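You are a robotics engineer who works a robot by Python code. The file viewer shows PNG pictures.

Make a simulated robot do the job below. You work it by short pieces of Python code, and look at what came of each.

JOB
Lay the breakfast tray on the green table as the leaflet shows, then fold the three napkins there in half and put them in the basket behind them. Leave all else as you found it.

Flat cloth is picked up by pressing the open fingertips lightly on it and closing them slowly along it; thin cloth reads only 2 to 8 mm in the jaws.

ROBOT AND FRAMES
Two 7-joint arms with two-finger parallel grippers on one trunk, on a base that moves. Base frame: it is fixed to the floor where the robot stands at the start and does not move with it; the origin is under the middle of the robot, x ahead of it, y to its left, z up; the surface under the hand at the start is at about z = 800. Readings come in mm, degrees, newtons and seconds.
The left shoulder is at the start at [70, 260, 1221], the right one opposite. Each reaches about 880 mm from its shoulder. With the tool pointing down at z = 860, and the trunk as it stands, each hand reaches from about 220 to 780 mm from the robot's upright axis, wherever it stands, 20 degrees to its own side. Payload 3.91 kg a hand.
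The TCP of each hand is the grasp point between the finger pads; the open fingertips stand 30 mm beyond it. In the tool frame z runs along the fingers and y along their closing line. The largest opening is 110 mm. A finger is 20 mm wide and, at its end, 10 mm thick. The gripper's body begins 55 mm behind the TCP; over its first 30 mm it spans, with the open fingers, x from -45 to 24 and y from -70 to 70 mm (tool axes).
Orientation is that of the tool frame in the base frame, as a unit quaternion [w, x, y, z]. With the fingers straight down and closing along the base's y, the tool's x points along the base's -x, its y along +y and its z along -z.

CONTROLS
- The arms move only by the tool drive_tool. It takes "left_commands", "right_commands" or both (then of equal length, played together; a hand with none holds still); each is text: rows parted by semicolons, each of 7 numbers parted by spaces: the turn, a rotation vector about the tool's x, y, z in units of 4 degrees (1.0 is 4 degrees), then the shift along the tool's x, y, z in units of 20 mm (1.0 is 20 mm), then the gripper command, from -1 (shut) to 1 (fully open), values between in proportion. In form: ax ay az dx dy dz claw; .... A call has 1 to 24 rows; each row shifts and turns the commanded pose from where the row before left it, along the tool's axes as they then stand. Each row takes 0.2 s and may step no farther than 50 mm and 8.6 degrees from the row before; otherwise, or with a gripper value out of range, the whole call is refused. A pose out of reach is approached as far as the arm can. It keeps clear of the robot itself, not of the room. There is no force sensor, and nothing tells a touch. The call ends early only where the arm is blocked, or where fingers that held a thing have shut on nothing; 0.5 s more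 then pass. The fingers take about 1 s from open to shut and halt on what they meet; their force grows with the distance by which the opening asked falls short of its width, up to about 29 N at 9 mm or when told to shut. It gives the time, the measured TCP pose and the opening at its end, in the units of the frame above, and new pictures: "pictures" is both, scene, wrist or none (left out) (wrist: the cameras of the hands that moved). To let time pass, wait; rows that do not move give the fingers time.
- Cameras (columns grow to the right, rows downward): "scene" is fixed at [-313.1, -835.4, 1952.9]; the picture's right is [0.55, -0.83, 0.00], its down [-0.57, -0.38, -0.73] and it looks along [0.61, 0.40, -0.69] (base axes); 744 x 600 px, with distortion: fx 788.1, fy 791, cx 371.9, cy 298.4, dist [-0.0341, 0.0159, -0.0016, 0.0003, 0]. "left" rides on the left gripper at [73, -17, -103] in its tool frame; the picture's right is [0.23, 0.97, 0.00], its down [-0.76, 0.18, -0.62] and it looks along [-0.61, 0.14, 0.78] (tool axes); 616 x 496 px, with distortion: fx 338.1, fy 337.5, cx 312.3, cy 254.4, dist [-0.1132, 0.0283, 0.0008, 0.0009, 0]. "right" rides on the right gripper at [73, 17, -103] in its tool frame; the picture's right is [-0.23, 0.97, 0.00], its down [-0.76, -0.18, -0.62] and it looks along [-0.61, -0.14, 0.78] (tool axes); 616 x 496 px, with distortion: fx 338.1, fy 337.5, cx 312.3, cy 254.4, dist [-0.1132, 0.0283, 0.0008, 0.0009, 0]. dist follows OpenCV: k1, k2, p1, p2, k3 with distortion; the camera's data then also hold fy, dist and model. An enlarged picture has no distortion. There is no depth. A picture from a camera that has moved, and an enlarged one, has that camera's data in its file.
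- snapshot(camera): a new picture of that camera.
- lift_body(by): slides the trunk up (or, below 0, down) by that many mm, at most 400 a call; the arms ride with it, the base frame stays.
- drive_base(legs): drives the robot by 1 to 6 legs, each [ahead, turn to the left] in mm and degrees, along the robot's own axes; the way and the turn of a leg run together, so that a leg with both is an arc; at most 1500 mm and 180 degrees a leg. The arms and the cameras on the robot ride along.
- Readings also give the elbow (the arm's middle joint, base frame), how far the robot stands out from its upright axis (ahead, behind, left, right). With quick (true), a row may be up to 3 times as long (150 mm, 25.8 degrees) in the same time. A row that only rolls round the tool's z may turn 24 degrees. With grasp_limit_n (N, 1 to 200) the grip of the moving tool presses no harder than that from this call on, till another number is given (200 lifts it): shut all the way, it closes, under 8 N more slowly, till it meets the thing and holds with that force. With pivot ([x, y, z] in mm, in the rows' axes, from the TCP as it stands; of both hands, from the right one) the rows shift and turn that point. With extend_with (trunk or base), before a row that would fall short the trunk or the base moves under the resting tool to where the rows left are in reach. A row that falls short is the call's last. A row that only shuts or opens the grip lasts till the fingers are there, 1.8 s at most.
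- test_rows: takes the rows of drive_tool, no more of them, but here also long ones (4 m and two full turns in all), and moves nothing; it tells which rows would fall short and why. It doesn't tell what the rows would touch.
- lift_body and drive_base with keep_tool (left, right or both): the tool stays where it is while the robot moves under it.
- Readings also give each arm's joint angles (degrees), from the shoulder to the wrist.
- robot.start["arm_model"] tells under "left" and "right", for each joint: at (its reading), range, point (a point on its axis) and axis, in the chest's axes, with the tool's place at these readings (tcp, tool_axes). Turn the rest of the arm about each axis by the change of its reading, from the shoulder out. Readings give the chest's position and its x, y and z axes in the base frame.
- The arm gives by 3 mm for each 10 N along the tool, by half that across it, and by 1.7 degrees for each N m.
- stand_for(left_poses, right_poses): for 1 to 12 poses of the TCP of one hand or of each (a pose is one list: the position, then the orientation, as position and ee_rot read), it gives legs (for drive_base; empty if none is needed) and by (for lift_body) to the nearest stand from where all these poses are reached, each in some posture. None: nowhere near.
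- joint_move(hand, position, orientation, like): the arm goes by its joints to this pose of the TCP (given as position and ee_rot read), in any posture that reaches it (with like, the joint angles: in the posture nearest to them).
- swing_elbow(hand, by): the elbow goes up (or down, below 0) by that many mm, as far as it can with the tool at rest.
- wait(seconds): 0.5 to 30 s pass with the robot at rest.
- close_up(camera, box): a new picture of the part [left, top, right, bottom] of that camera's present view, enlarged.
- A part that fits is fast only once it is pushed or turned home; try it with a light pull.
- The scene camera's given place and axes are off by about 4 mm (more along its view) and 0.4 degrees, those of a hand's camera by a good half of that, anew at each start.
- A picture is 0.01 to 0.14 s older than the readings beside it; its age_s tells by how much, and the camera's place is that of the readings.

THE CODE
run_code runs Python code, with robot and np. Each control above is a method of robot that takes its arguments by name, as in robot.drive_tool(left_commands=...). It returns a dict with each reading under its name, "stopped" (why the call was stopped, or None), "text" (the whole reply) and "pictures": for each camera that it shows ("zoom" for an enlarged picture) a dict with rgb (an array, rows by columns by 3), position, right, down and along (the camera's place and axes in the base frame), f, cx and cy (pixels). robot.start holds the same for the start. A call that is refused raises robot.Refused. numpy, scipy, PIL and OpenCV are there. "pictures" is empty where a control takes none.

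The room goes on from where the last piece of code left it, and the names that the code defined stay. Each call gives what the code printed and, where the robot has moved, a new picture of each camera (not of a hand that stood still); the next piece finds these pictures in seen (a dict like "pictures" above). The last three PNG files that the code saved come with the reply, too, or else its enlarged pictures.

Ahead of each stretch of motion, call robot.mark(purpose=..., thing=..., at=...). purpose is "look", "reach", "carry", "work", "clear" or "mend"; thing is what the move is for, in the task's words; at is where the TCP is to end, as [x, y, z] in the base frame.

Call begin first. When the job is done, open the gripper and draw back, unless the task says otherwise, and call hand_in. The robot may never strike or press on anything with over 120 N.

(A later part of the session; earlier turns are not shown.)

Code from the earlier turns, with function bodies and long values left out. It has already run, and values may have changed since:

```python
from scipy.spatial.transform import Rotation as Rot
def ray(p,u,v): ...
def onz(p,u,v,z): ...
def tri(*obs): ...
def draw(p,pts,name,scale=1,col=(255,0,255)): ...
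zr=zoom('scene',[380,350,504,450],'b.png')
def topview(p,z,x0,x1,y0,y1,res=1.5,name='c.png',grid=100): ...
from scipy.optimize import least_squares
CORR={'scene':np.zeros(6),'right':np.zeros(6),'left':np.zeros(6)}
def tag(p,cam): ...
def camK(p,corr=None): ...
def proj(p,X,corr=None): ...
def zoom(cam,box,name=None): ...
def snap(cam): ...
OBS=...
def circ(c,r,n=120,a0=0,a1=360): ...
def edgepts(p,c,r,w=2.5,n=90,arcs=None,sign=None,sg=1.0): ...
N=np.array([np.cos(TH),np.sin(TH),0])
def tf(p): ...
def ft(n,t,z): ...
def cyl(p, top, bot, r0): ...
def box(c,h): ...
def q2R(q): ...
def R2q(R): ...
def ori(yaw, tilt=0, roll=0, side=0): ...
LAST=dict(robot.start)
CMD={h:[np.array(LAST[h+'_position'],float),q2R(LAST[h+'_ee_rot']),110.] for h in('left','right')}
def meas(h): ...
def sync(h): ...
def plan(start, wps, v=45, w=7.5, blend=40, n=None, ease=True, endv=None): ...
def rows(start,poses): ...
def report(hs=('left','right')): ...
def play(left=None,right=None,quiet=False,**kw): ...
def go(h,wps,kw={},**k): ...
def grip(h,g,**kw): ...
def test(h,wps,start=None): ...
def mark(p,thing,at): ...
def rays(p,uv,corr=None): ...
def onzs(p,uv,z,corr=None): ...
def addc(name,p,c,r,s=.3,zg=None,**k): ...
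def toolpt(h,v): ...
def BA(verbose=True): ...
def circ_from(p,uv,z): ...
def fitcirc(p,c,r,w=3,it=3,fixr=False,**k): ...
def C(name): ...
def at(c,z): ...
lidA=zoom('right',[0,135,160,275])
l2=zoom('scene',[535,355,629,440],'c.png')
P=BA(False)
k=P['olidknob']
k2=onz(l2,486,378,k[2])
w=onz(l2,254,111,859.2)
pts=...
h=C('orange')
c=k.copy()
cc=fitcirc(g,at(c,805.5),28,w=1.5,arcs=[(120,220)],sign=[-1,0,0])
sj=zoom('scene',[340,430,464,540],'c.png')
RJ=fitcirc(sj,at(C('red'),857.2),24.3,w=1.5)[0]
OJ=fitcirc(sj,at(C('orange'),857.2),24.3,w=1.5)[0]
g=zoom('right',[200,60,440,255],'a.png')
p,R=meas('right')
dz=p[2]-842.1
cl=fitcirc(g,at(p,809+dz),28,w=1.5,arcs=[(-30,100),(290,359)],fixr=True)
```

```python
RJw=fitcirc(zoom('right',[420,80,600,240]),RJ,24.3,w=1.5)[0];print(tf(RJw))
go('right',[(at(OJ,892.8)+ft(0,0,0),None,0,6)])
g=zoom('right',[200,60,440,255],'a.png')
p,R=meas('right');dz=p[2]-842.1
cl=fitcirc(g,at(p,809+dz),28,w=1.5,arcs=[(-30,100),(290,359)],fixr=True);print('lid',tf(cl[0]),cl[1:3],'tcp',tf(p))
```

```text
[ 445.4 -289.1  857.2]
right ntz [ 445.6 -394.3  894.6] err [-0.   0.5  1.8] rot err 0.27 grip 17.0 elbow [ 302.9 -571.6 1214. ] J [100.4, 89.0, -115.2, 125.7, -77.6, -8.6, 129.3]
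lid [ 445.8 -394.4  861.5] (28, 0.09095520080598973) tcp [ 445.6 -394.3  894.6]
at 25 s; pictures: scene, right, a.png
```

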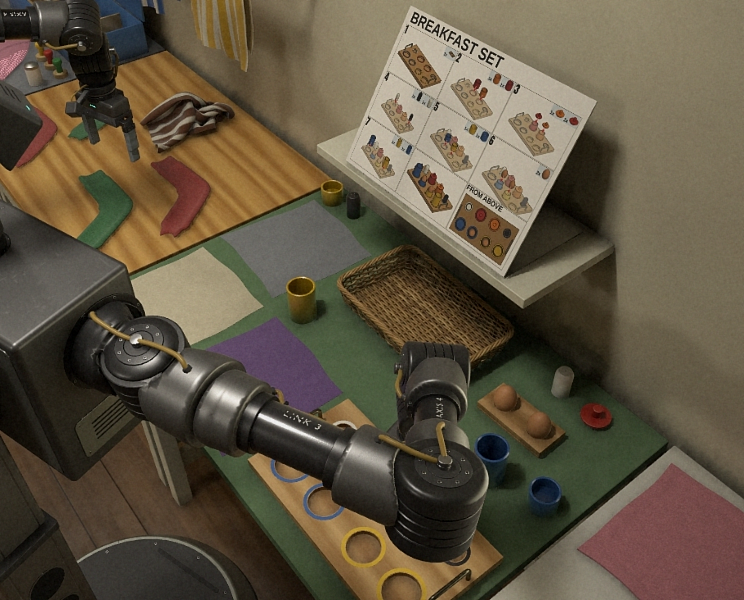

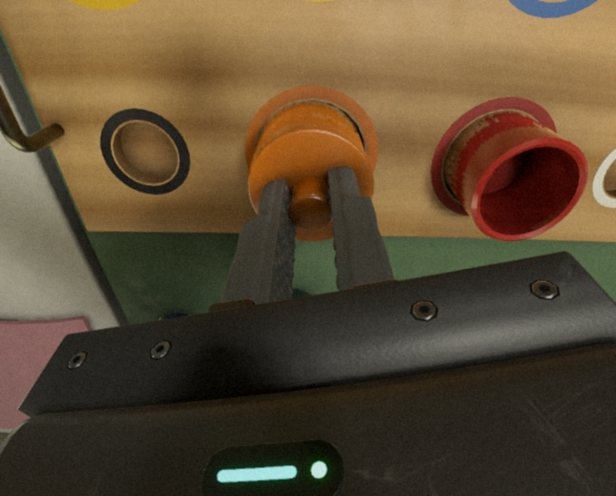

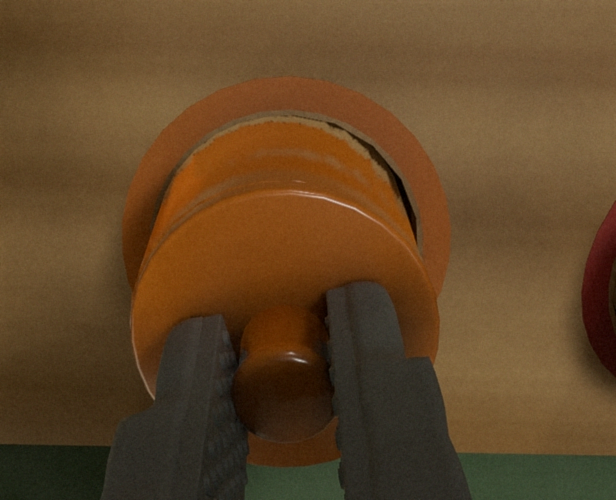

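```python
AM=robot.start['arm_model']
def chest():
    return np.array(LAST['chest position'],float),np.array(LAST['chest axes'],float).T
def fk(h,q,ch=None):
    m=AM[h];R=np.eye(3);t=np.zeros(3);pts=[];axs=[]
    for i in range(7):
        p=np.array(m['point'][i]);a=np.array(m['axis'][i]);a=a/np.linalg.norm(a)
        pts.append(R@p+t);axs.append(R@a)
        Ri=Rot.from_rotvec(a*np.radians(q[i]-m['at'][i])).as_matrix()
        t=t+R@(p-Ri@p);R=R@Ri
    tcp=R@np.array(m['tcp'])+t;Rt=R@np.array(m['tool_axes']).T
    c,A=ch or chest()
    return np.array(pts)@A.T+c,np.array(axs)@A.T,A@tcp+c,Rot.from_matrix(A@Rt)
def ik(h,p,R,q0,ch=None,wq=.02):
    rg=np.array(AM[h]['range']);q0=np.clip(q0,rg[:,0]+.1,rg[:,1]-.1)
    def f(q):
        _,_,t,Q=fk(h,q,ch);return np.r_[t-p,np.degrees((Q*R.inv()).as_rotvec())*3,(q-q0)*wq]
    s=least_squares(f,q0,bounds=(rg[:,0],rg[:,1]),max_nfev=30);return s.x,np.linalg.norm(s.fun[:6])
SHELF=np.array([[684,910],[-352,200],[1090,1115]])
def boxd(P,B):
    P=np.array([tf(p) for p in np.atleast_2d(P)]);return np.linalg.norm(np.maximum(np.maximum(B[:,0]-P,P-B[:,1]),0),axis=1)
def armclear(h,q,ch=None,B=None):
    B=SHELF if B is None else B
    pts,ax,t,Q=fk(h,q,ch);s=np.linspace(0,1,8)[:,None];o={}
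    o['elb']=boxd(pts[3]+ax[3]*(s-.5)*80,B).min()-70
    o['fore']=boxd(pts[3]+(pts[4]-pts[3])*s,B).min()-55
    o['j5']=boxd(pts[4]+ax[4]*(s-.5)*60,B).min()-52
    o['j6']=boxd(pts[5]+ax[5]*(s-.5)*60,B).min()-52
    hp=[[x,y,z] for x in(-45,24) for y in(-70,0,70) for z in(-55,-85,-110)]+[[x,y,z] for x in(50,98) for y in(-40,40) for z in(-80,-128)]
    o['hand']=boxd(t+Q.apply(hp),B).min()
    return o
def sim(h,poses,q=None,ch=None,every=3,B=None):
    q=np.array(LAST[h+'_joint angles'] if q is None else q,float)
    for i,(p,R,g) in enumerate(poses):
        q,e=ik(h,p,R,q,ch)
        if i%every==0 or i==len(poses)-1:
            print(i,tf(p),'e%.1f'%e,np.round(q).astype(int),'elb',np.round(tf(fk(h,q,ch)[0][3])),{k:int(v) for k,v in armclear(h,q,ch,B).items()})
    return q
def armpts(h):
    pts,ax,t,Q=fk(h,LAST[h+'_joint angles']);return pts,ax
pts,ax,t,Q=fk('right',LAST['right_joint angles']);print(t-meas('right')[0])
def ring3(c,a,r,n=24):
    u=np.cross(a,[.3,.2,1]);u/=np.linalg.norm(u);v=np.cross(a,u);tt=np.linspace(0,6.283,n,endpoint=False)[:,None];return c+r*(np.cos(tt)*u+np.sin(tt)*v)
zz=zoom('scene',[330,320,570,570])
draw(zz,np.concatenate([ring3(pts[4]+ax[4]*s,ax[4],45) for s in(-50,50)]+[ring3(pts[3]+ax[3]*s,ax[3],55) for s in(-60,60)]),'a.png')
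pl,al,_,_=fk('left',LAST['left_joint angles'])
zz=zoom('scene',[0,0,210,170])
draw(zz,np.concatenate([ring3(pl[j]+al[j]*s,al[j],42) for s in(-45,45) for j in(4,5)]),'b.png')
RL=k2.copy()
def tipgrasp(c,ztip,yaw,tilt,roll,fwd=0):
    R=ori(yaw,tilt,roll);d=R.apply([0,0,1]);hd=np.array([d[0],d[1],0]);hd=hd/max(np.linalg.norm(hd),1e-9)
    return at(c,ztip)+hd*fwd-30*d,R,d
G,RG,d=tipgrasp(RL,816.8,8,33,-180,4)
wps=[(at(OJ,938),None,44,30),(ft(600,-440,965),ori(12,15,-95)),(G-d*70,RG,44),(G,RG,44,20)]
test('right',wps);q=sim('right',plan(CMD['right'],wps))
```

```text
[-0.1 -0.3  0. ]
right hand would fall short: row 3, 4 (row 3: joint 1 at its end (1 is at the shoulder); short by 10.0 mm and 4.0 degrees; another posture of the arm reaches the last pose; with extend_with the robot looks for a place from which the rows are in reach)
0 [ 445.7 -394.8  907.5] e0.0 [ 102   89 -114  127  -81   -7  130] elb [ 300. -572. 1216.] {'elb': 383, 'fore': 188, 'j5': 171, 'j6': 169, 'hand': 210}
3 [ 471.1 -402.2  942.4] e0.0 [-16  98   5 125 -76  -3 115] elb [ 308. -566. 1265.] {'elb': 384, 'fore': 189, 'j5': 175, 'j6': 153, 'hand': 170}
6 [ 507.7 -412.9  948.8] e0.0 [-20 101   7 120 -71  -4  89] elb [ 316. -560. 1280.] {'elb': 380, 'fore': 177, 'j5': 166, 'j6': 130, 'hand': 126}
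9 [ 544.3 -423.7  955.3] e0.0 [-21 102   7 114 -66  -3  62] elb [ 320. -556. 1287.] {'elb': 378, 'fore': 167, 'j5': 162, 'j6': 110, 'hand': 93}
12 [ 580.9 -433.9  960.4] e0.0 [-24 104   8 107 -59   0  35] elb [ 326. -552. 1294.] {'elb': 375, 'fore': 160, 'j5': 161, 'j6': 94, 'hand': 73}
15 [ 623.6 -441.3  956.1] e0.0 [-33 109   9 100 -49   2  12] elb [ 350. -534. 1309.] {'elb': 357, 'fore': 139, 'j5': 142, 'j6': 72, 'hand': 58}
18 [ 672.8 -445.   939.7] e0.0 [-45 114  11  93 -36   2  -7] elb [ 384. -507. 1314.] {'elb': 320, 'fore': 107, 'j5': 109, 'j6': 44, 'hand': 59}
21 [ 722.1 -448.4  922.6] e0.0 [-55 119  12  84 -23   4 -27] elb [ 416. -480. 1304.] {'elb': 276, 'fore': 82, 'j5': 80, 'j6': 32, 'hand': 62}
24 [ 770.1 -451.4  904. ] e0.0 [-66 126   8  72  -5   9 -41] elb [ 450. -446. 1284.] {'elb': 222, 'fore': 69, 'j5': 66, 'j6': 36, 'hand': 69}
27 [ 808.7 -449.4  864.2] e52.1 [-66 130   0  74   2   3 -41] elb [ 461. -428. 1291.] {'elb': 211, 'fore': 63, 'j5': 65, 'j6': 25, 'hand': 54}
29 [ 822.9 -447.4  842. ] e77.7 [-66 130   0  75   2   2 -40] elb [ 462. -426. 1292.] {'elb': 210, 'fore': 60, 'j5': 63, 'j6': 21, 'hand': 51}
at 25 s; pictures: scene, a.png, b.png
```

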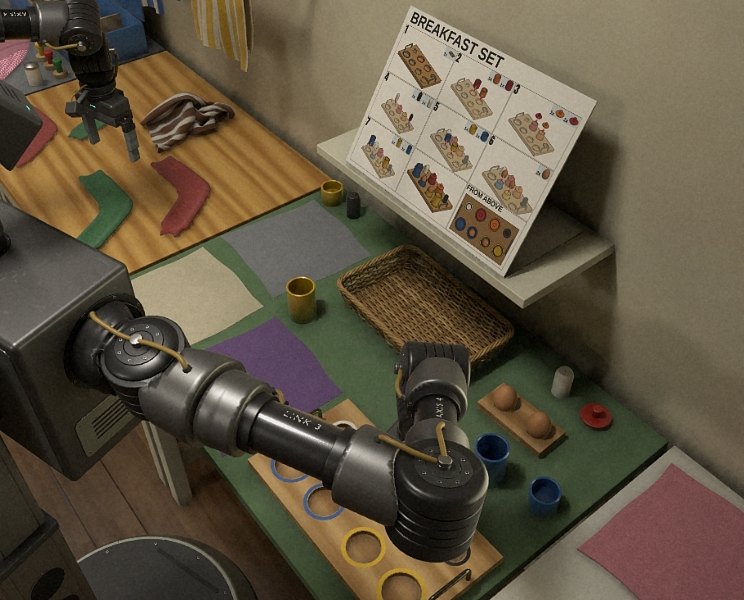

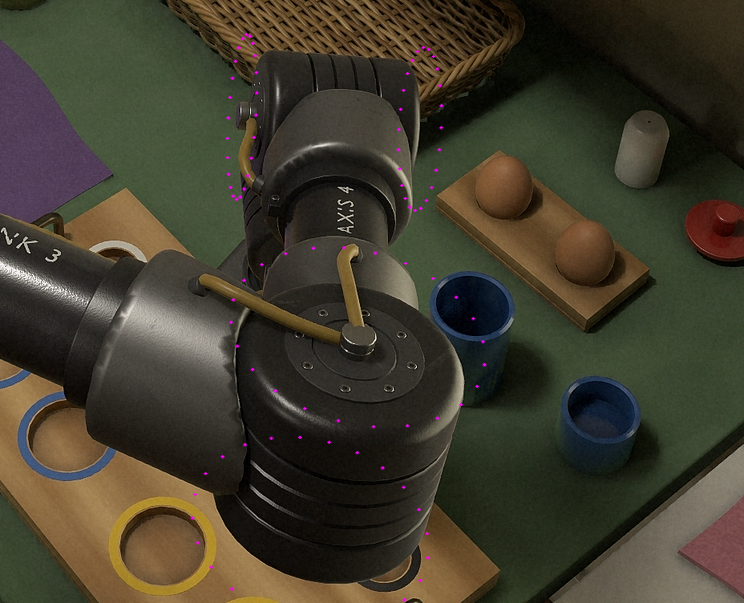

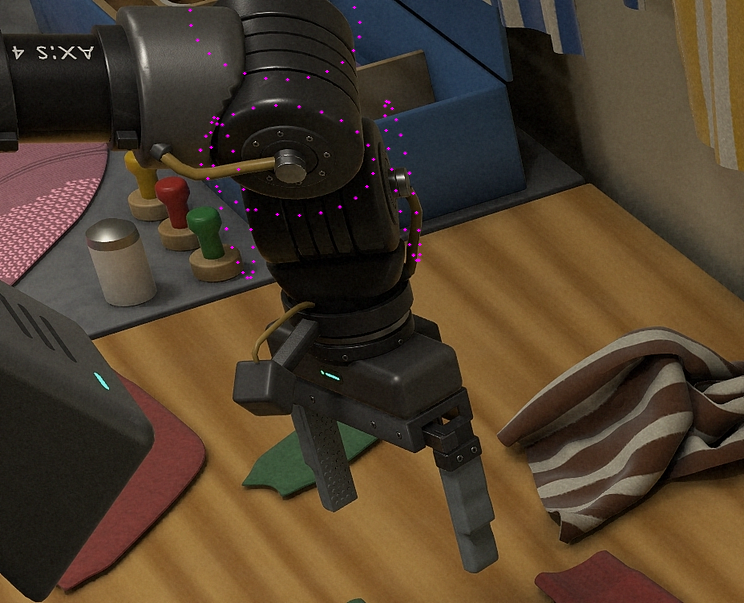

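```python
def testp(h,poses,other=None):
    st=CMD[h]
    if len(poses)>24:
        idx=np.round(np.linspace(0,len(poses)-1,24)).astype(int);poses=[poses[i] for i in idx]
    r=robot.test_rows(**{h+'_commands':rows(st,poses)});print(len(poses),r['text']);return r
def ik(h,p,R,q0,ch=None,wq=.15):
    rg=np.array(AM[h]['range']);q=np.clip(q0,rg[:,0]+.1,rg[:,1]-.1)
    for it in range(25):
        pts,ax,t,Q=fk(h,q,ch)
        e=np.r_[p-t,np.degrees((R*Q.inv()).as_rotvec())*3]
        if np.linalg.norm(e)<.05: break
        J=np.vstack([np.cross(ax,t-pts).T*np.pi/180,ax.T*3])
        W=np.clip(np.minimum(q-rg[:,0],rg[:,1]-q)/15,.02,1)
        dq=W*(J.T@np.linalg.solve((J*W)@J.T+wq**2*np.eye(6),e))
        dq*=min(1,8/np.abs(dq).max());q=np.clip(q+dq,rg[:,0],rg[:,1])
    return q,np.linalg.norm(e)
def armclear(h,q,ch=None,B=None):
    B=SHELF if B is None else B
    pts,ax,t,Q=fk(h,q,ch);s=np.linspace(0,1,8)[:,None];o={}
    cy=lambda j,r,hl:boxd(np.concatenate([ring3(pts[j]+ax[j]*u,ax[j],r,16) for u in(-hl,0,hl)]),B).min()
    o['elb']=cy(3,55,65)
    o['fore']=boxd(pts[3]+(pts[4]-pts[3])*s,B).min()-48
    o['j5']=cy(4,39,46);o['j6']=cy(5,39,46)
    hp=[[x,y,z] for x in(-45,24) for y in(-70,0,70) for z in(-55,-85,-110)]+[[x,y,z] for x in(50,98) for y in(-40,40) for z in(-80,-128)]
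    o['hand']=boxd(t+Q.apply(hp),B).min()
    return o
for name,mid in dict(a=[(ft(600,-440,965),ori(12,15,-95))],b=[(ft(570,-380,945),ori(12,0,-70)),(ft(660,-420,945),ori(10,20,-130))]).items():
  for yaw,tilt in((8,33),(0,33),(0,38)):
    G,RG,d=tipgrasp(RL,816.8,yaw,tilt,-180,4)
    wps=[(at(OJ,938),None,44,30)]+mid+[(G-d*70,RG,44),(G,RG,44,20)]
    ps=plan(CMD['right'],wps);print(name,yaw,tilt);testp('right',ps)
    if yaw==8: q=sim('right',ps)
```

```text
a 8 33
24 right hand would fall short: row 2, 3 (row 2: joint 3, 5 at its end (1 is at the shoulder); short by 7.0 mm and 0.0 degrees; another posture of the arm reaches the last pose; with extend_with the robot looks for a place from which the rows are in reach)
0 [ 445.7 -394.8  907.5] e0.0 [ 102   89 -114  127  -81   -7  130] elb [ 300. -572. 1216.] {'elb': 399, 'fore': 195, 'j5': 183, 'j6': 182, 'hand': 210}
3 [ 471.1 -402.2  942.4] e3.6 [ 142   88 -147  125  -84   -4  115] elb [ 305. -570. 1231.] {'elb': 390, 'fore': 195, 'j5': 185, 'j6': 165, 'hand': 168}
6 [ 507.7 -412.9  948.8] e0.0 [ 142   86 -147  119  -81   -6   88] elb [ 312. -567. 1239.] {'elb': 384, 'fore': 182, 'j5': 176, 'j6': 146, 'hand': 126}
9 [ 544.3 -423.7  955.3] e0.0 [ 141   85 -147  113  -77   -6   61] elb [ 316. -564. 1245.] {'elb': 381, 'fore': 173, 'j5': 173, 'j6': 130, 'hand': 93}
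12 [ 580.9 -433.9  960.4] e0.0 [ 140   84 -147  106  -71   -4   32] elb [ 321. -561. 1250.] {'elb': 378, 'fore': 166, 'j5': 176, 'j6': 117, 'hand': 73}
15 [ 623.6 -441.3  956.1] e0.0 [ 134   79 -147   98  -61   -2    8] elb [ 341. -549. 1264.] {'elb': 365, 'fore': 147, 'j5': 157, 'j6': 95, 'hand': 58}
18 [ 672.8 -445.   939.7] e0.0 [ 126   74 -147   91  -49   -3  -14] elb [ 371. -528. 1272.] {'elb': 337, 'fore': 115, 'j5': 122, 'j6': 68, 'hand': 59}
21 [ 722.1 -448.4  922.6] e0.0 [ 117   69 -147   82  -36    0  -36] elb [ 399. -506. 1267.] {'elb': 303, 'fore': 90, 'j5': 89, 'j6': 51, 'hand': 62}
24 [ 770.1 -451.4  904. ] e0.0 [ 107   63 -147   71  -23    6  -56] elb [ 427. -480. 1251.] {'elb': 254, 'fore': 75, 'j5': 67, 'j6': 54, 'hand': 69}
27 [ 808.7 -449.4  864.2] e0.0 [  94   55 -147   55  -12   14  -56] elb [ 462. -438. 1212.] {'elb': 186, 'fore': 59, 'j5': 52, 'j6': 69, 'hand': 85}
29 [ 822.9 -447.4  842. ] e0.0 [  88   51 -147   46   -8   18  -52] elb [ 474. -416. 1185.] {'elb': 154, 'fore': 57, 'j5': 58, 'j6': 81, 'hand': 102}
a 0 33
24 right hand would fall short: row 2, 3, 4 (row 2: joint 3, 5 at its end (1 is at the shoulder); short by 7.0 mm and 0.0 degrees; another posture of the arm reaches the last pose; with extend_with the robot looks for a place from which the rows are in reach)
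a 0 38
24 right hand would fall short: row 2, 3, 4 (row 2: joint 3, 5 at its end (1 is at the shoulder); short by 7.0 mm and 0.0 degrees; another posture of the arm reaches the last pose; with extend_with the robot looks for a place from which the rows are in reach)
b 8 33
24 every row is in reach
0 [ 445.7 -394.8  907.6] e0.0 [ 102   89 -114  127  -81   -7  130] elb [ 300. -572. 1216.] {'elb': 399, 'fore': 195, 'j5': 183, 'j6': 182, 'hand': 210}
3 [ 474.7 -391.3  939.6] e0.0 [ 131   85 -138  123  -82   -1  114] elb [ 319. -563. 1239.] {'elb': 379, 'fore': 183, 'j5': 172, 'j6': 153, 'hand': 160}
6 [ 516.  -386.4  942. ] e0.0 [ 126   79 -136  115  -77    2   89] elb [ 350. -544. 1259.] {'elb': 351, 'fore': 149, 'j5': 139, 'j6': 112, 'hand': 101}
9 [ 556.9 -383.9  944. ] e0.0 [ 123   73 -136  106  -73    5   64] elb [ 377. -522. 1275.] {'elb': 325, 'fore': 117, 'j5': 113, 'j6': 72, 'hand': 60}
12 [ 592.5 -390.8  944.9] e0.0 [ 122   71 -137  102  -69    2   40] elb [ 385. -516. 1278.] {'elb': 317, 'fore': 107, 'j5': 107, 'j6': 57, 'hand': 48}
15 [ 625.4 -404.6  945. ] e0.0 [ 123   73 -138   99  -63   -2   14] elb [ 377. -523. 1273.] {'elb': 326, 'fore': 108, 'j5': 117, 'j6': 59, 'hand': 47}
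18 [ 658.2 -417.7  942.1] e0.0 [ 122   75 -139   94  -54   -2  -13] elb [ 369. -530. 1264.] {'elb': 337, 'fore': 112, 'j5': 122, 'j6': 61, 'hand': 41}
21 [ 712.8 -433.8  926.3] e0.0 [ 115   70 -141   84  -41    0  -37] elb [ 394. -511. 1262.] {'elb': 306, 'fore': 89, 'j5': 90, 'j6': 44, 'hand': 51}
24 [ 767.9 -447.8  905.4] e0.0 [ 106   64 -142   71  -26    5  -58] elb [ 424. -484. 1247.] {'elb': 259, 'fore': 74, 'j5': 65, 'j6': 51, 'hand': 66}
27 [ 808.5 -449.4  864.3] e0.0 [  93   57 -141   55  -15   13  -60] elb [ 458. -443. 1208.] {'elb': 190, 'fore': 59, 'j5': 49, 'j6': 69, 'hand': 85}
29 [ 822.9 -447.4  842. ] e0.0 [  86   52 -141   46  -12   17  -57] elb [ 471. -420. 1180.] {'elb': 158, 'fore': 56, 'j5': 53, 'j6': 81, 'hand': 102}
b 0 33
24 every row is in reach
b 0 38
24 right hand would fall short: row 2 (row 2: joint 3, 5 at its end (1 is at the shoulder); short by 6.0 mm and 0.0 degrees; another posture of the arm reaches the last pose; with extend_with the robot looks for a place from which the rows are in reach)
at 25 s; pictures: scene
```

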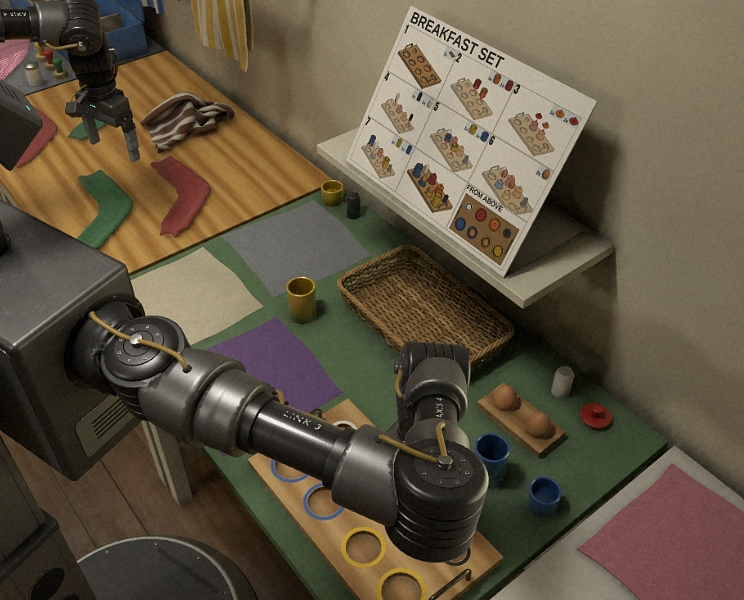

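```python
G,RG,d=tipgrasp(RL,816.8,8,33,-180,4)
wps=[(at(OJ,928),None,44,30),(ft(565,-385,942),ori(12,3,-70)),(ft(660,-436,942),ori(10,20,-130)),(G-d*70,RG,44),(G,RG,44,20)]
testp('right',plan(CMD['right'],wps))
WS=ft(831.3,-363.8,859.2)
for yw in (30,45,60):
    G2,RG2,d2=tipgrasp(RJ,816.8+52.6,yw,33,-180,4)
    back=[(G+[0,0,105]-N*40,RG),(ft(600,-400,955),ori(25,33,-180)),(G2+[0,0,25],RG2),(G2,RG2)]
    print(yw,end=' ');test('right',wps+back)
    ps=plan(CMD['right'],wps+back)
    q=np.array(LAST['right_joint angles'])
    for p,R,g in ps: q,e=ik('right',p,R,q)
    print(np.round(q),tf(fk('right',q)[0][3]),e)
```

```text
24 every row is in reach
30 right hand would fall short: row 4, 5, 6, 8 (row 4: joint 1 at its end (1 is at the shoulder); short by 10.0 mm and 4.0 degrees; another posture of the arm reaches the last pose; with extend_with the robot looks for a place from which the rows are in reach)
[  97.   98. -131.  143.  -32.  -38.  -82.] [ 238.9 -592.4 1197.1] 0.0334006518805397
45 right hand would fall short: row 4, 5, 6 (row 4: joint 1 at its end (1 is at the shoulder); short by 10.0 mm and 4.0 degrees; another posture of the arm reaches the last pose; with extend_with the robot looks for a place from which the rows are in reach)
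[ 108.  103. -135.  139.  -39.  -23.  -97.] [ 212.8 -596.3 1179.6] 0.006987625710786456
60 right hand would fall short: row 4, 5, 6 (row 4: joint 1 at its end (1 is at the shoulder); short by 10.0 mm and 4.0 degrees; another posture of the arm reaches the last pose; with extend_with the robot looks for a place from which the rows are in reach)
[ 108.  103. -131.  133.  -42.  -10. -110.] [ 218.1 -595.8 1183.6] 0.00439475330433027
at 25 s; pictures: scene
```

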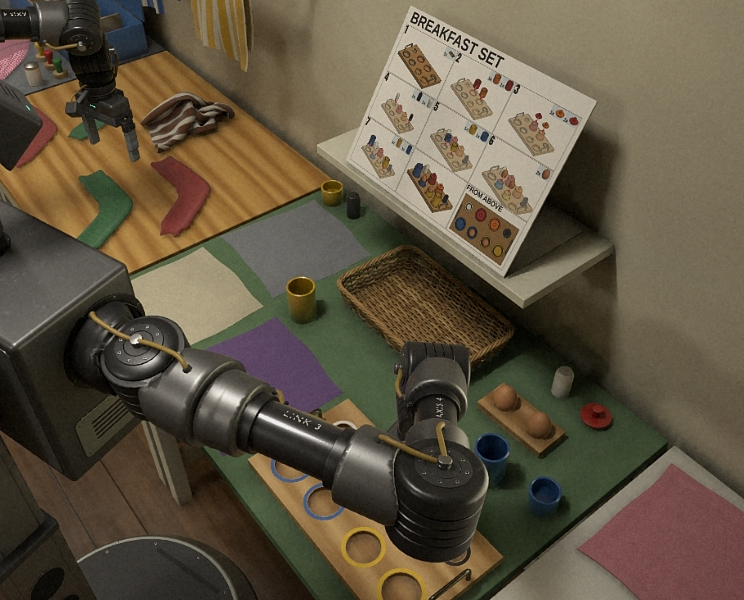

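```python
mark('clear','orange lid',at(OJ,928))
grip('right',44,quiet=True)
mark('reach','red lid',G)
ps=plan(CMD['right'],wps[:-1])
print(len(ps))
play(right=ps[:14])
assert LAST['right_joint angles'][0]>40
play(right=ps[14:])
Rl=snap('right')
```

```text
26
right ntz [ 605.2 -406.7  942. ] err [ 0.  -0.1  0. ] rot err 0.16 grip 44.2 elbow [ 368.1 -533.1 1254. ] J [115.4, 76.2, -126.4, 100.8, -70.0, -3.6, 25.2]
right ntz [ 785.9 -452.4  900.5] err [ 0.7  0.4 -0.2] rot err 0.36 grip 44.2 elbow [ 424.7 -484.7 1216. ] J [93.7, 65.7, -122.6, 64.3, -31.7, 5.1, -73.1]
at 32 s; pictures: scene, right
```

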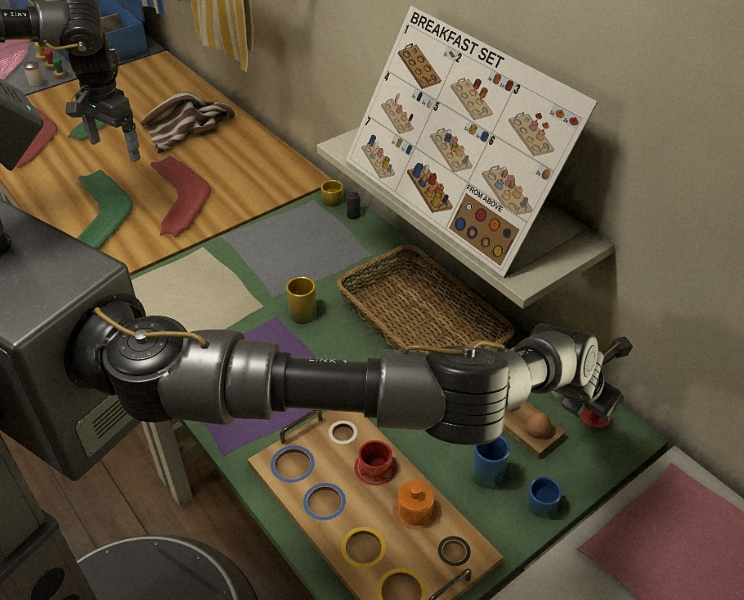

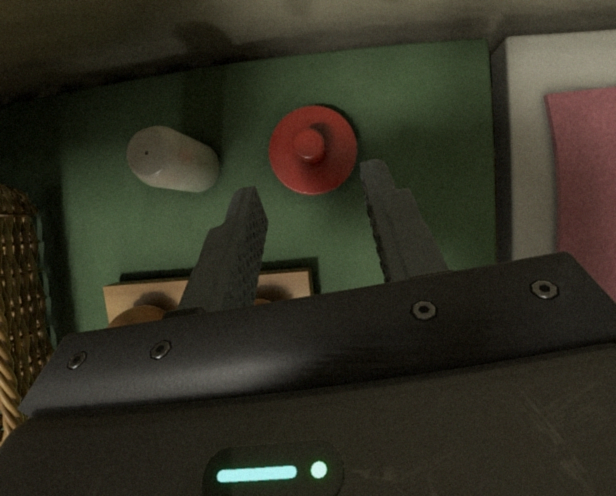

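```python
g=zoom('right',[110,80,380,230],'a.png')
sj=zoom('scene',[340,430,464,540],'b.png')
c=fitcirc(g,at(RL,808),28,w=3,sign=[-1,1,0]);print(tf(c[0]),c[1:3])
print(proj(g,[WS,RL]),g['rgb'].shape)
draw(g,np.concatenate([circ(at(RL,808),28,40),circ(RL,9,20),[WS],circ(at(WS,799.2),17,30),[ft(n,t,799.2) for n in(900,910) for t in range(-500,-300,10)]]),'a.png',scale=1.5)
print(tf(onz(Rl,487,41,799.2)),tf(onz(Rl,300,53,799.2)),tf(onz(Rl,105,286,815)),tf(onz(Rl,312,271,815)))
```

```text
[ 836.1 -443.5  808. ] (np.float64(28.08289809822168), 0.04680312382217622)
[[107.4 256. ]
 [465.2 240. ]] (500, 616, 3)
[ 900.8 -558.1  799.2] [ 903.  -438.   799.2] [ 753.7 -289.7  815. ] [ 759.8 -440.1  815. ]
at 32 s; pictures: b.png, a.png
```

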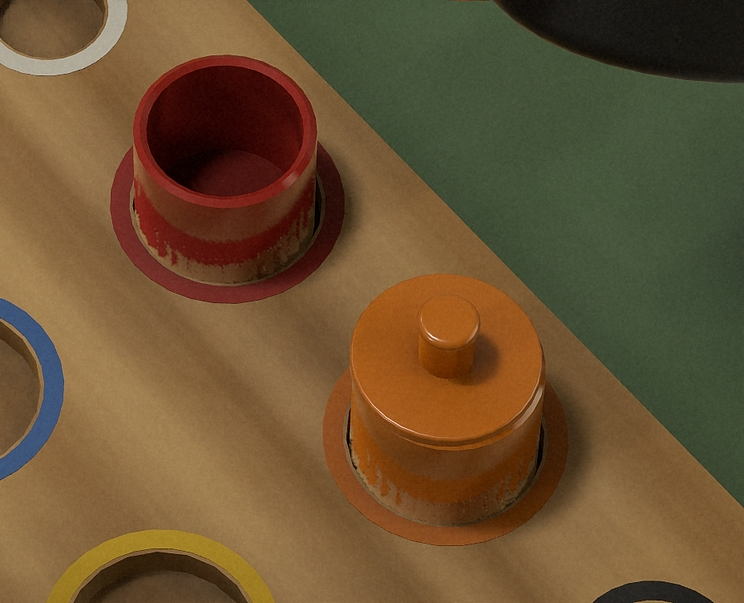

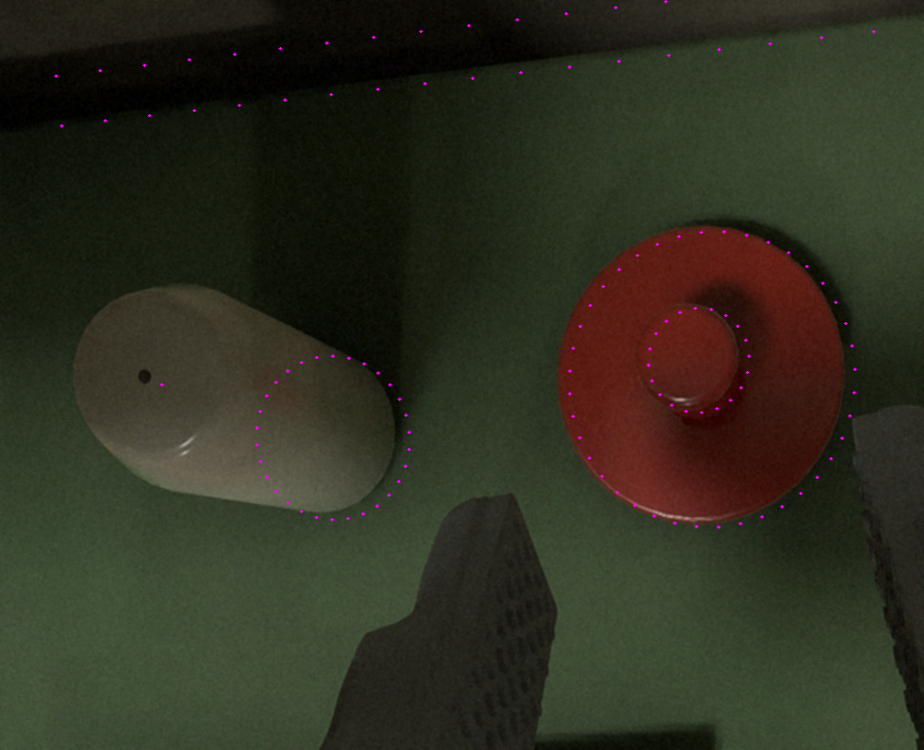

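```python
OBS['wshake']=[(g,96.3,250.7,1),(l2,254,111,1.5)]
OBS['rknob']=[(g,459,236,1.5),(l2,486,378,2)]
P=BA(False);print({k:np.round(v,2).tolist() for k,v in CORR.items()});print(tf(P['wshake']),tf(P['rknob']),tf(C('red')),tf(C('white')))
c=fitcirc(g,at(RL,808),28,w=3,sign=[-1,1,0]);print(tf(c[0]),c[1:3])
RL=at(c[0],827.3);WS=onz(g,96.3,250.7,859.3);print(tf(WS))
G,RG,d=tipgrasp(RL,816.8,8,33,-180,4)
mark('reach','red lid',G)
go('right',[(G,RG,44,22)])
g2=zoom('right',[200,60,440,255],'a.png')
c=fitcirc(g2,at(RL,808),28,w=2,sign=[-1,1,0],arcs=[(-60,40),(140,190)]);print(tf(c[0]),c[1:3])
sj=zoom('scene',[540,340,664,440],'b.png')
```

```text
{'scene': [-0.22, 0.15, -0.04, -2.48, 4.41, 2.2], 'right': [-0.13, 0.22, 0.17, -0.37, 1.67, 3.05], 'left': [-0.1, 0.07, -0.04, 0.69, 1.35, 0.62]}
[ 832.4 -362.1  859.6] [ 836.3 -444.4  826.7] [ 445.9 -290.1  818.9] [ 445.7 -197.   818.9]
[ 835.9 -443.7  808. ] (np.float64(28.03305240368019), 0.051392701492021686)
[ 832.5 -361.6  859.3]
right ntz [ 823.2 -445.9  841.8] err [-0.5 -0.5 -0.2] rot err 0.25 grip 43.9 elbow [ 464.6 -427.3 1165. ] J [80.5, 54.4, -121.1, 43.7, -23.5, 14.5, -70.9]
[ 835.7 -443.2  808. ] (np.float64(28.044127073107504), 0.04061765380782667)
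at 34 s; pictures: scene, right, a.png, b.png
```

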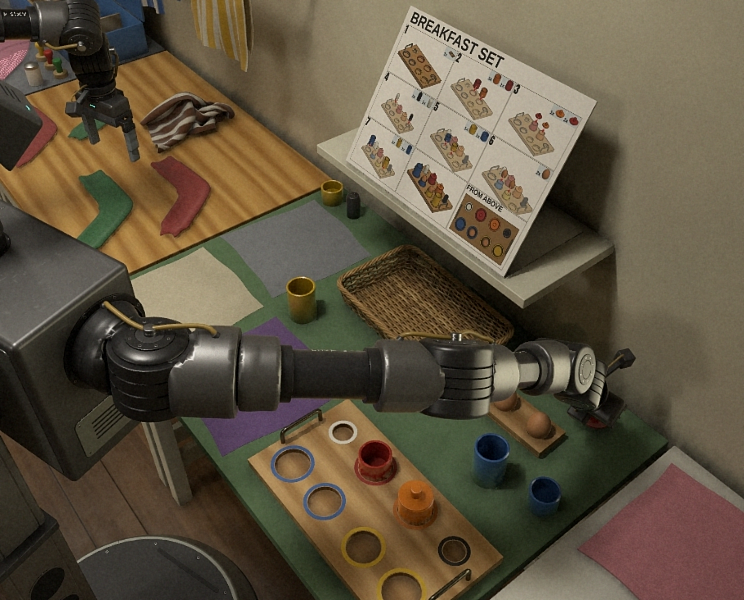

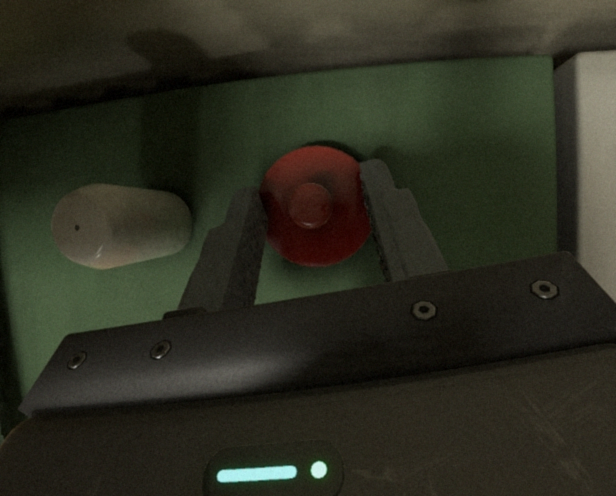

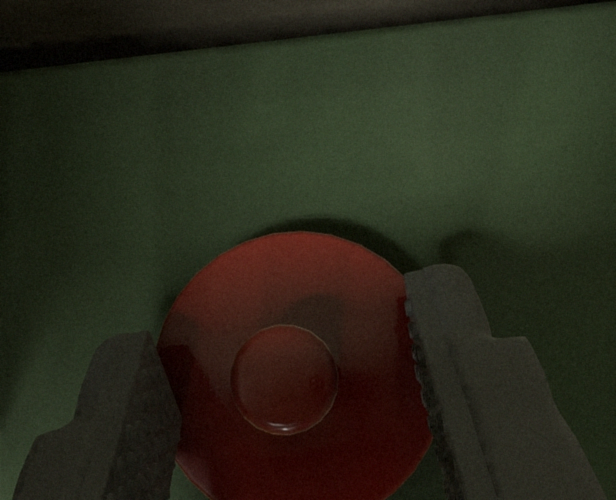

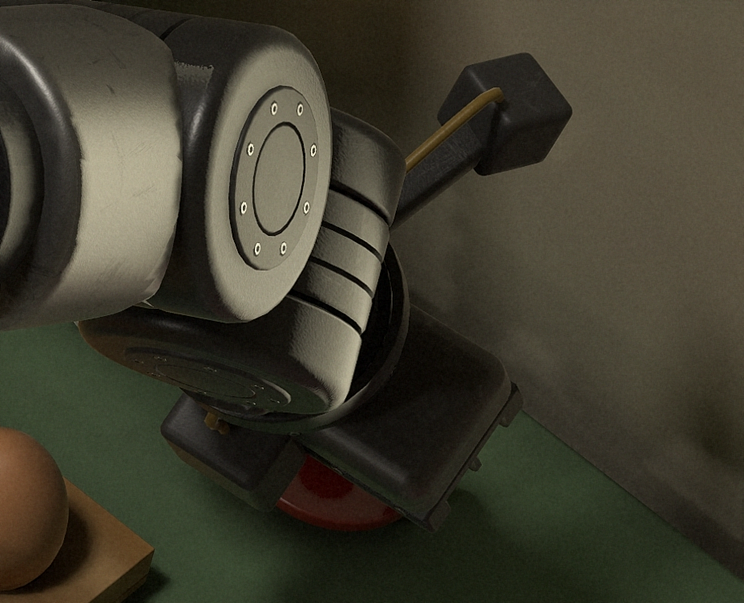

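```python
wS2=zoom('right',[30,150,220,300])
grip('right',0,grasp_limit_n=15)
g2=zoom('right',[200,60,440,255],'a.png')
c=fitcirc(g2,at(RL,808),28,w=2,sign=[-1,1,0],arcs=[(-60,40)],fixr=True);print(tf(c[0]),c[1:3])
ck=fitcirc(g2,at(RL,826),9,w=1.5);print(tf(ck[0]),ck[1:3])
def hold(h,c):
    p,R=meas(h);return R.inv().apply(np.array(c)-p)
def tcp_for(c,R,off): return np.array(c)-R.apply(off)
OFF=hold('right',at((c[0]+ck[0])/2,809));print(OFF)
for yw in(25,40,55):
    R2=ori(yw,33,-180)
    wps=[(CMD['right'][0]+ft(-15,0,50),None,0,30),(ft(750,-440,945),None,0),(ft(560,-360,950),ori((8+yw)/2,33,-180),0),(tcp_for(at(RJ,895),R2,OFF),R2,0),(tcp_for(at(RJ,862),R2,OFF),R2,0,20)]
    ps=plan(CMD['right'],wps,blend=30);print(yw,end=' ');testp('right',ps);q=sim('right',ps,every=4)
```

```text
right ntz [ 823.7 -445.3  841.8] err [-0.   0.1 -0.2] rot err 0.21 grip 17.2 elbow [ 464.6 -427.3 1165. ] J [80.5, 54.3, -121.1, 43.7, -23.6, 14.6, -70.9]
[ 835.4 -443.2  808. ] (28, 0.042934622081928)
[ 835.4 -443.1  826. ] (np.float64(9.249866196745097), 0.18326515330185167)
[-7.8 -0.5 34. ]
25 14 right hand would fall short: row 12 (row 12: joint 4 at its end (1 is at the shoulder); short by 34.0 mm and 2.0 degrees; another posture of the arm reaches the last pose; with extend_with the robot looks for a place from which the rows are in reach)
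0 [ 819.5 -445.4  856.1] e0.0 [  83   57 -121   48  -25   13  -71] elb [ 459. -439. 1178.] {'elb': 181, 'fore': 52, 'j5': 40, 'j6': 72, 'hand': 89}
4 [ 707.9 -422.3  946.1] e0.0 [ 106   79 -121   91  -43   -9  -71] elb [ 359. -540. 1233.] {'elb': 339, 'fore': 117, 'j5': 122, 'j6': 57, 'hand': 28}
8 [ 545.6 -352.5  947.2] e0.0 [ 109   95 -119  129  -54  -25  -64] elb [ 268. -585. 1205.] {'elb': 430, 'fore': 220, 'j5': 210, 'j6': 180, 'hand': 96}
12 [ 434.4 -295.6  901.6] e9.9 [  75   96 -111  144  -30  -43  -75] elb [ 257. -589. 1213.] {'elb': 423, 'fore': 291, 'j5': 279, 'j6': 280, 'hand': 204}
13 [ 434.4 -295.6  894.8] e2.8 [  74   95 -112  144  -26  -43  -78] elb [ 259. -588. 1212.] {'elb': 418, 'fore': 294, 'j5': 283, 'j6': 284, 'hand': 210}
40 14 every row is in reach
0 [ 819.5 -445.4  856. ] e0.0 [  83   57 -121   48  -25   13  -71] elb [ 459. -439. 1178.] {'elb': 181, 'fore': 52, 'j5': 40, 'j6': 72, 'hand': 89}
4 [ 708.7 -422.6  946.1] e0.0 [ 106   79 -121   90  -43   -7  -73] elb [ 359. -540. 1232.] {'elb': 339, 'fore': 118, 'j5': 122, 'j6': 59, 'hand': 28}
8 [ 547.1 -353.4  947.3] e0.0 [ 110   97 -119  126  -52  -18  -75] elb [ 258. -588. 1201.] {'elb': 439, 'fore': 222, 'j5': 215, 'j6': 174, 'hand': 90}
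12 [ 436.2 -298.1  901.6] e0.0 [ 106  103 -132  141  -40  -27  -90] elb [ 216. -596. 1184.] {'elb': 465, 'fore': 291, 'j5': 280, 'j6': 268, 'hand': 204}
13 [ 436.2 -298.1  894.8] e0.0 [ 106  102 -134  140  -37  -27  -92] elb [ 218. -596. 1184.] {'elb': 460, 'fore': 292, 'j5': 281, 'j6': 269, 'hand': 206}
55 14 every row is in reach
0 [ 819.5 -445.4  856.1] e0.0 [  83   57 -121   48  -25   13  -71] elb [ 459. -439. 1178.] {'elb': 181, 'fore': 52, 'j5': 40, 'j6': 72, 'hand': 89}
4 [ 707.6 -422.1  946.1] e0.0 [ 106   79 -121   90  -43   -6  -75] elb [ 357. -541. 1232.] {'elb': 340, 'fore': 121, 'j5': 124, 'j6': 61, 'hand': 28}
8 [ 545.4 -352.7  947. ] e0.0 [ 110   98 -119  124  -51  -12  -85] elb [ 252. -589. 1199.] {'elb': 445, 'fore': 223, 'j5': 219, 'j6': 171, 'hand': 87}
12 [ 438.6 -300.1  901.6] e0.0 [ 106  103 -129  136  -42  -13 -105] elb [ 214. -597. 1184.] {'elb': 469, 'fore': 278, 'j5': 269, 'j6': 247, 'hand': 202}
13 [ 438.6 -300.1  894.8] e0.0 [ 106  103 -131  135  -40  -14 -106] elb [ 216. -596. 1184.] {'elb': 465, 'fore': 278, 'j5': 269, 'j6': 248, 'hand': 204}
at 35 s; pictures: scene, right, a.png
```

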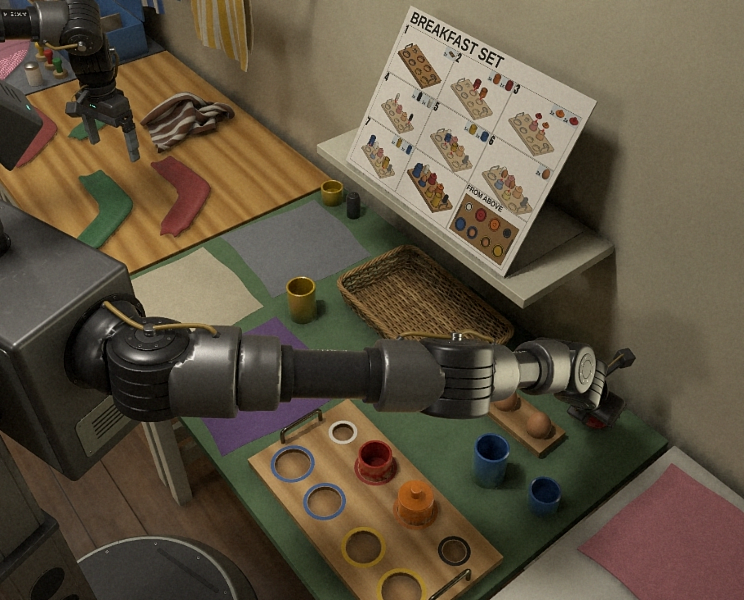

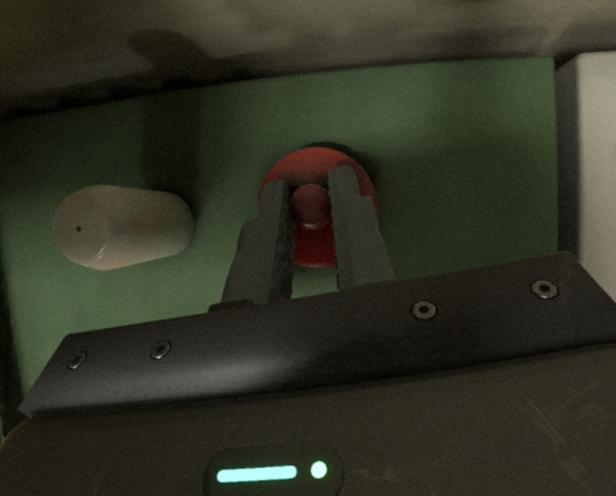

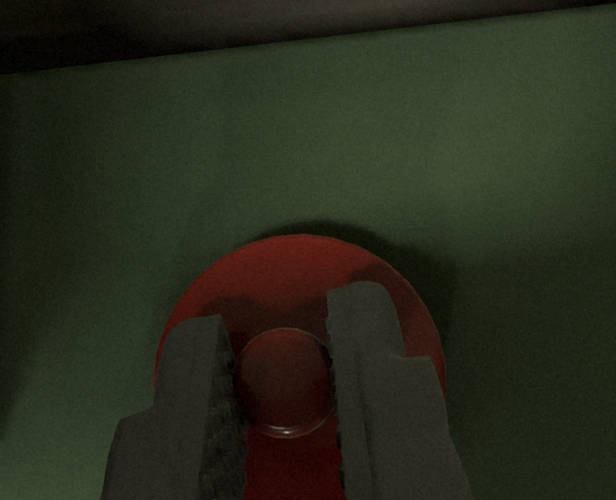

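```python
RJ=(RJw+RJ)/2
R2=ori(50,33,-180)
wps=[(CMD['right'][0]+ft(-15,-2,50),None,0,30),(ft(750,-452,938),None,0),(ft(635,-438,942),ori(18,33,-180),0),(tcp_for(at(RJ,903),R2,OFF),R2,0),(tcp_for(at(RJ,873),R2,OFF),R2,0,20)]
ps=plan(CMD['right'],wps,blend=35);testp('right',ps);q=sim('right',ps,every=2)
mark('carry','red lid',tcp_for(at(RJ,861.5),R2,OFF))
play(right=ps)
g2=zoom('right',[200,60,440,255],'a.png')
L=toolpt('right',OFF)
c=fitcirc(g2,L-[0,0,1],28,w=2,arcs=[(-20,80)],fixr=True);print('lid',tf(L),tf(c[0]),c[1:3])
ck=fitcirc(g2,L+[0,0,17],9,w=1.5);print(tf(ck[0]),ck[1:3])
sj=zoom('scene',[320,410,444,510],'b.png')
```

```text
14 every row is in reach
0 [ 819.5 -446.   855.9] e0.0 [  83   57 -121   48  -25   13  -71] elb [ 459. -439. 1178.] {'elb': 181, 'fore': 52, 'j5': 40, 'j6': 72, 'hand': 90}
2 [ 782.6 -449.5  912.4] e0.0 [  96   67 -122   67  -34    4  -73] elb [ 420. -490. 1222.] {'elb': 261, 'fore': 76, 'j5': 64, 'j6': 57, 'hand': 58}
4 [ 701.7 -446.1  939.7] e0.0 [ 105   81 -122   89  -42   -5  -77] elb [ 346. -549. 1228.] {'elb': 351, 'fore': 137, 'j5': 135, 'j6': 83, 'hand': 52}
6 [ 617.5 -424.9  941.4] e0.0 [ 109   93 -120  106  -47   -9  -84] elb [ 277. -582. 1208.] {'elb': 422, 'fore': 196, 'j5': 205, 'j6': 136, 'hand': 57}
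8 [ 545.5 -375.   939.2] e0.0 [ 109  100 -119  121  -50  -11  -88] elb [ 238. -593. 1194.] {'elb': 459, 'fore': 232, 'j5': 233, 'j6': 179, 'hand': 96}
10 [ 473.9 -324.5  936.9] e0.0 [ 108  104 -119  135  -51  -13  -91] elb [ 212. -597. 1186.] {'elb': 481, 'fore': 269, 'j5': 259, 'j6': 227, 'hand': 157}
12 [ 437.9 -299.1  912.6] e0.0 [ 107  104 -127  139  -44  -17  -98] elb [ 210. -598. 1184.] {'elb': 475, 'fore': 284, 'j5': 273, 'j6': 254, 'hand': 198}
13 [ 437.9 -299.1  905.8] e0.0 [ 106  104 -129  138  -42  -17  -99] elb [ 212. -597. 1184.] {'elb': 471, 'fore': 283, 'j5': 273, 'j6': 254, 'hand': 200}
right ntz [ 437.  -299.2  906.3] err [-1.  -0.1  0.5] rot err 0.28 grip 17.2 elbow [ 215.6 -597.5 1191. ] J [102.2, 102.8, -125.6, 138.2, -41.3, -17.1, -98.9]
lid [ 444.1 -289.7  873.5] [ 444.6 -289.8  872.5] (28, 0.04930879688296841)
[ 444.6 -290.   890.5] (np.float64(9.194922216801267), 0.14619709090796817)
at 39 s; pictures: scene, right, a.png, b.png
```

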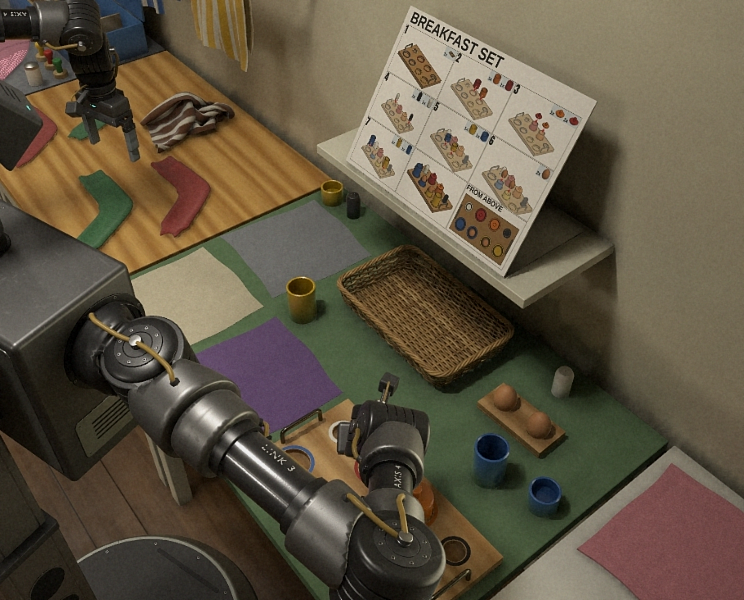

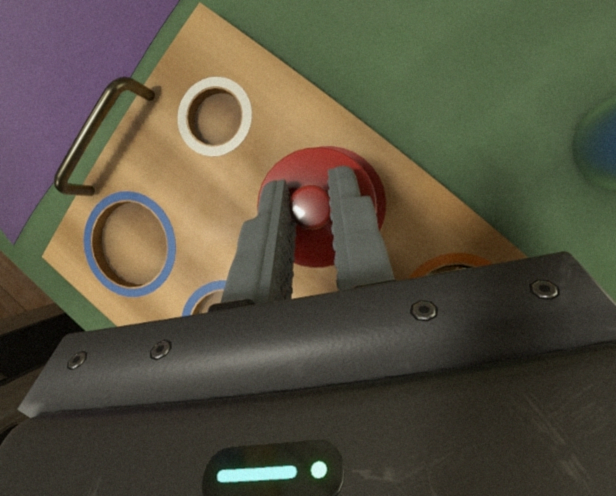

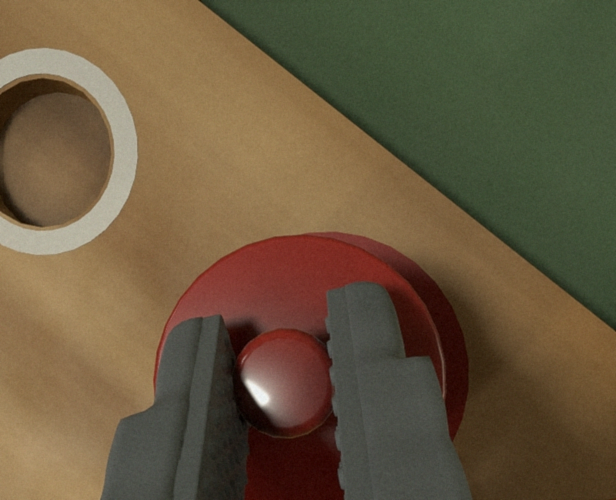

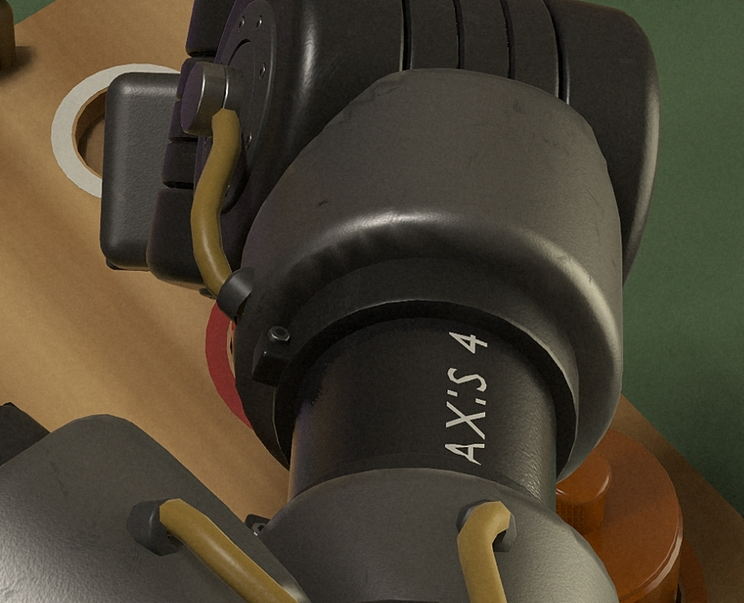

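```python
Rv=snap('right');gw=zoom('right',[60,55,280,305])
for n,p,r_,arcs in(('white',gw,25.5,None),('bluT',gw,37.5,None),('red',g2,36.5,[(-40,20)])):
    c=fitcirc(p,C(n),r_,w=2.5,arcs=arcs,fixr=arcs is not None);print(n,tf(c[0]),c[1:3],'diff',tf(c[0]-C(n)))
print('RJ',tf(RJ))
nap2=zoom('scene',[120,180,400,470],'a.png')
```

```text
white [ 446.8 -195.5  818.9] (np.float64(25.486178058590667), 0.05006943156539734) diff [1.1 1.5 0. ]
bluT [ 339.9 -196.1  818.9] (np.float64(37.35684068321239), 0.05418047205489529) diff [1.6 1.3 0. ]
red [ 447.2 -288.8  818.9] (36.5, 0.04814302264177783) diff [1.3 1.3 0. ]
RJ [ 445.3 -289.6  857.2]
at 39 s; pictures: a.png
```

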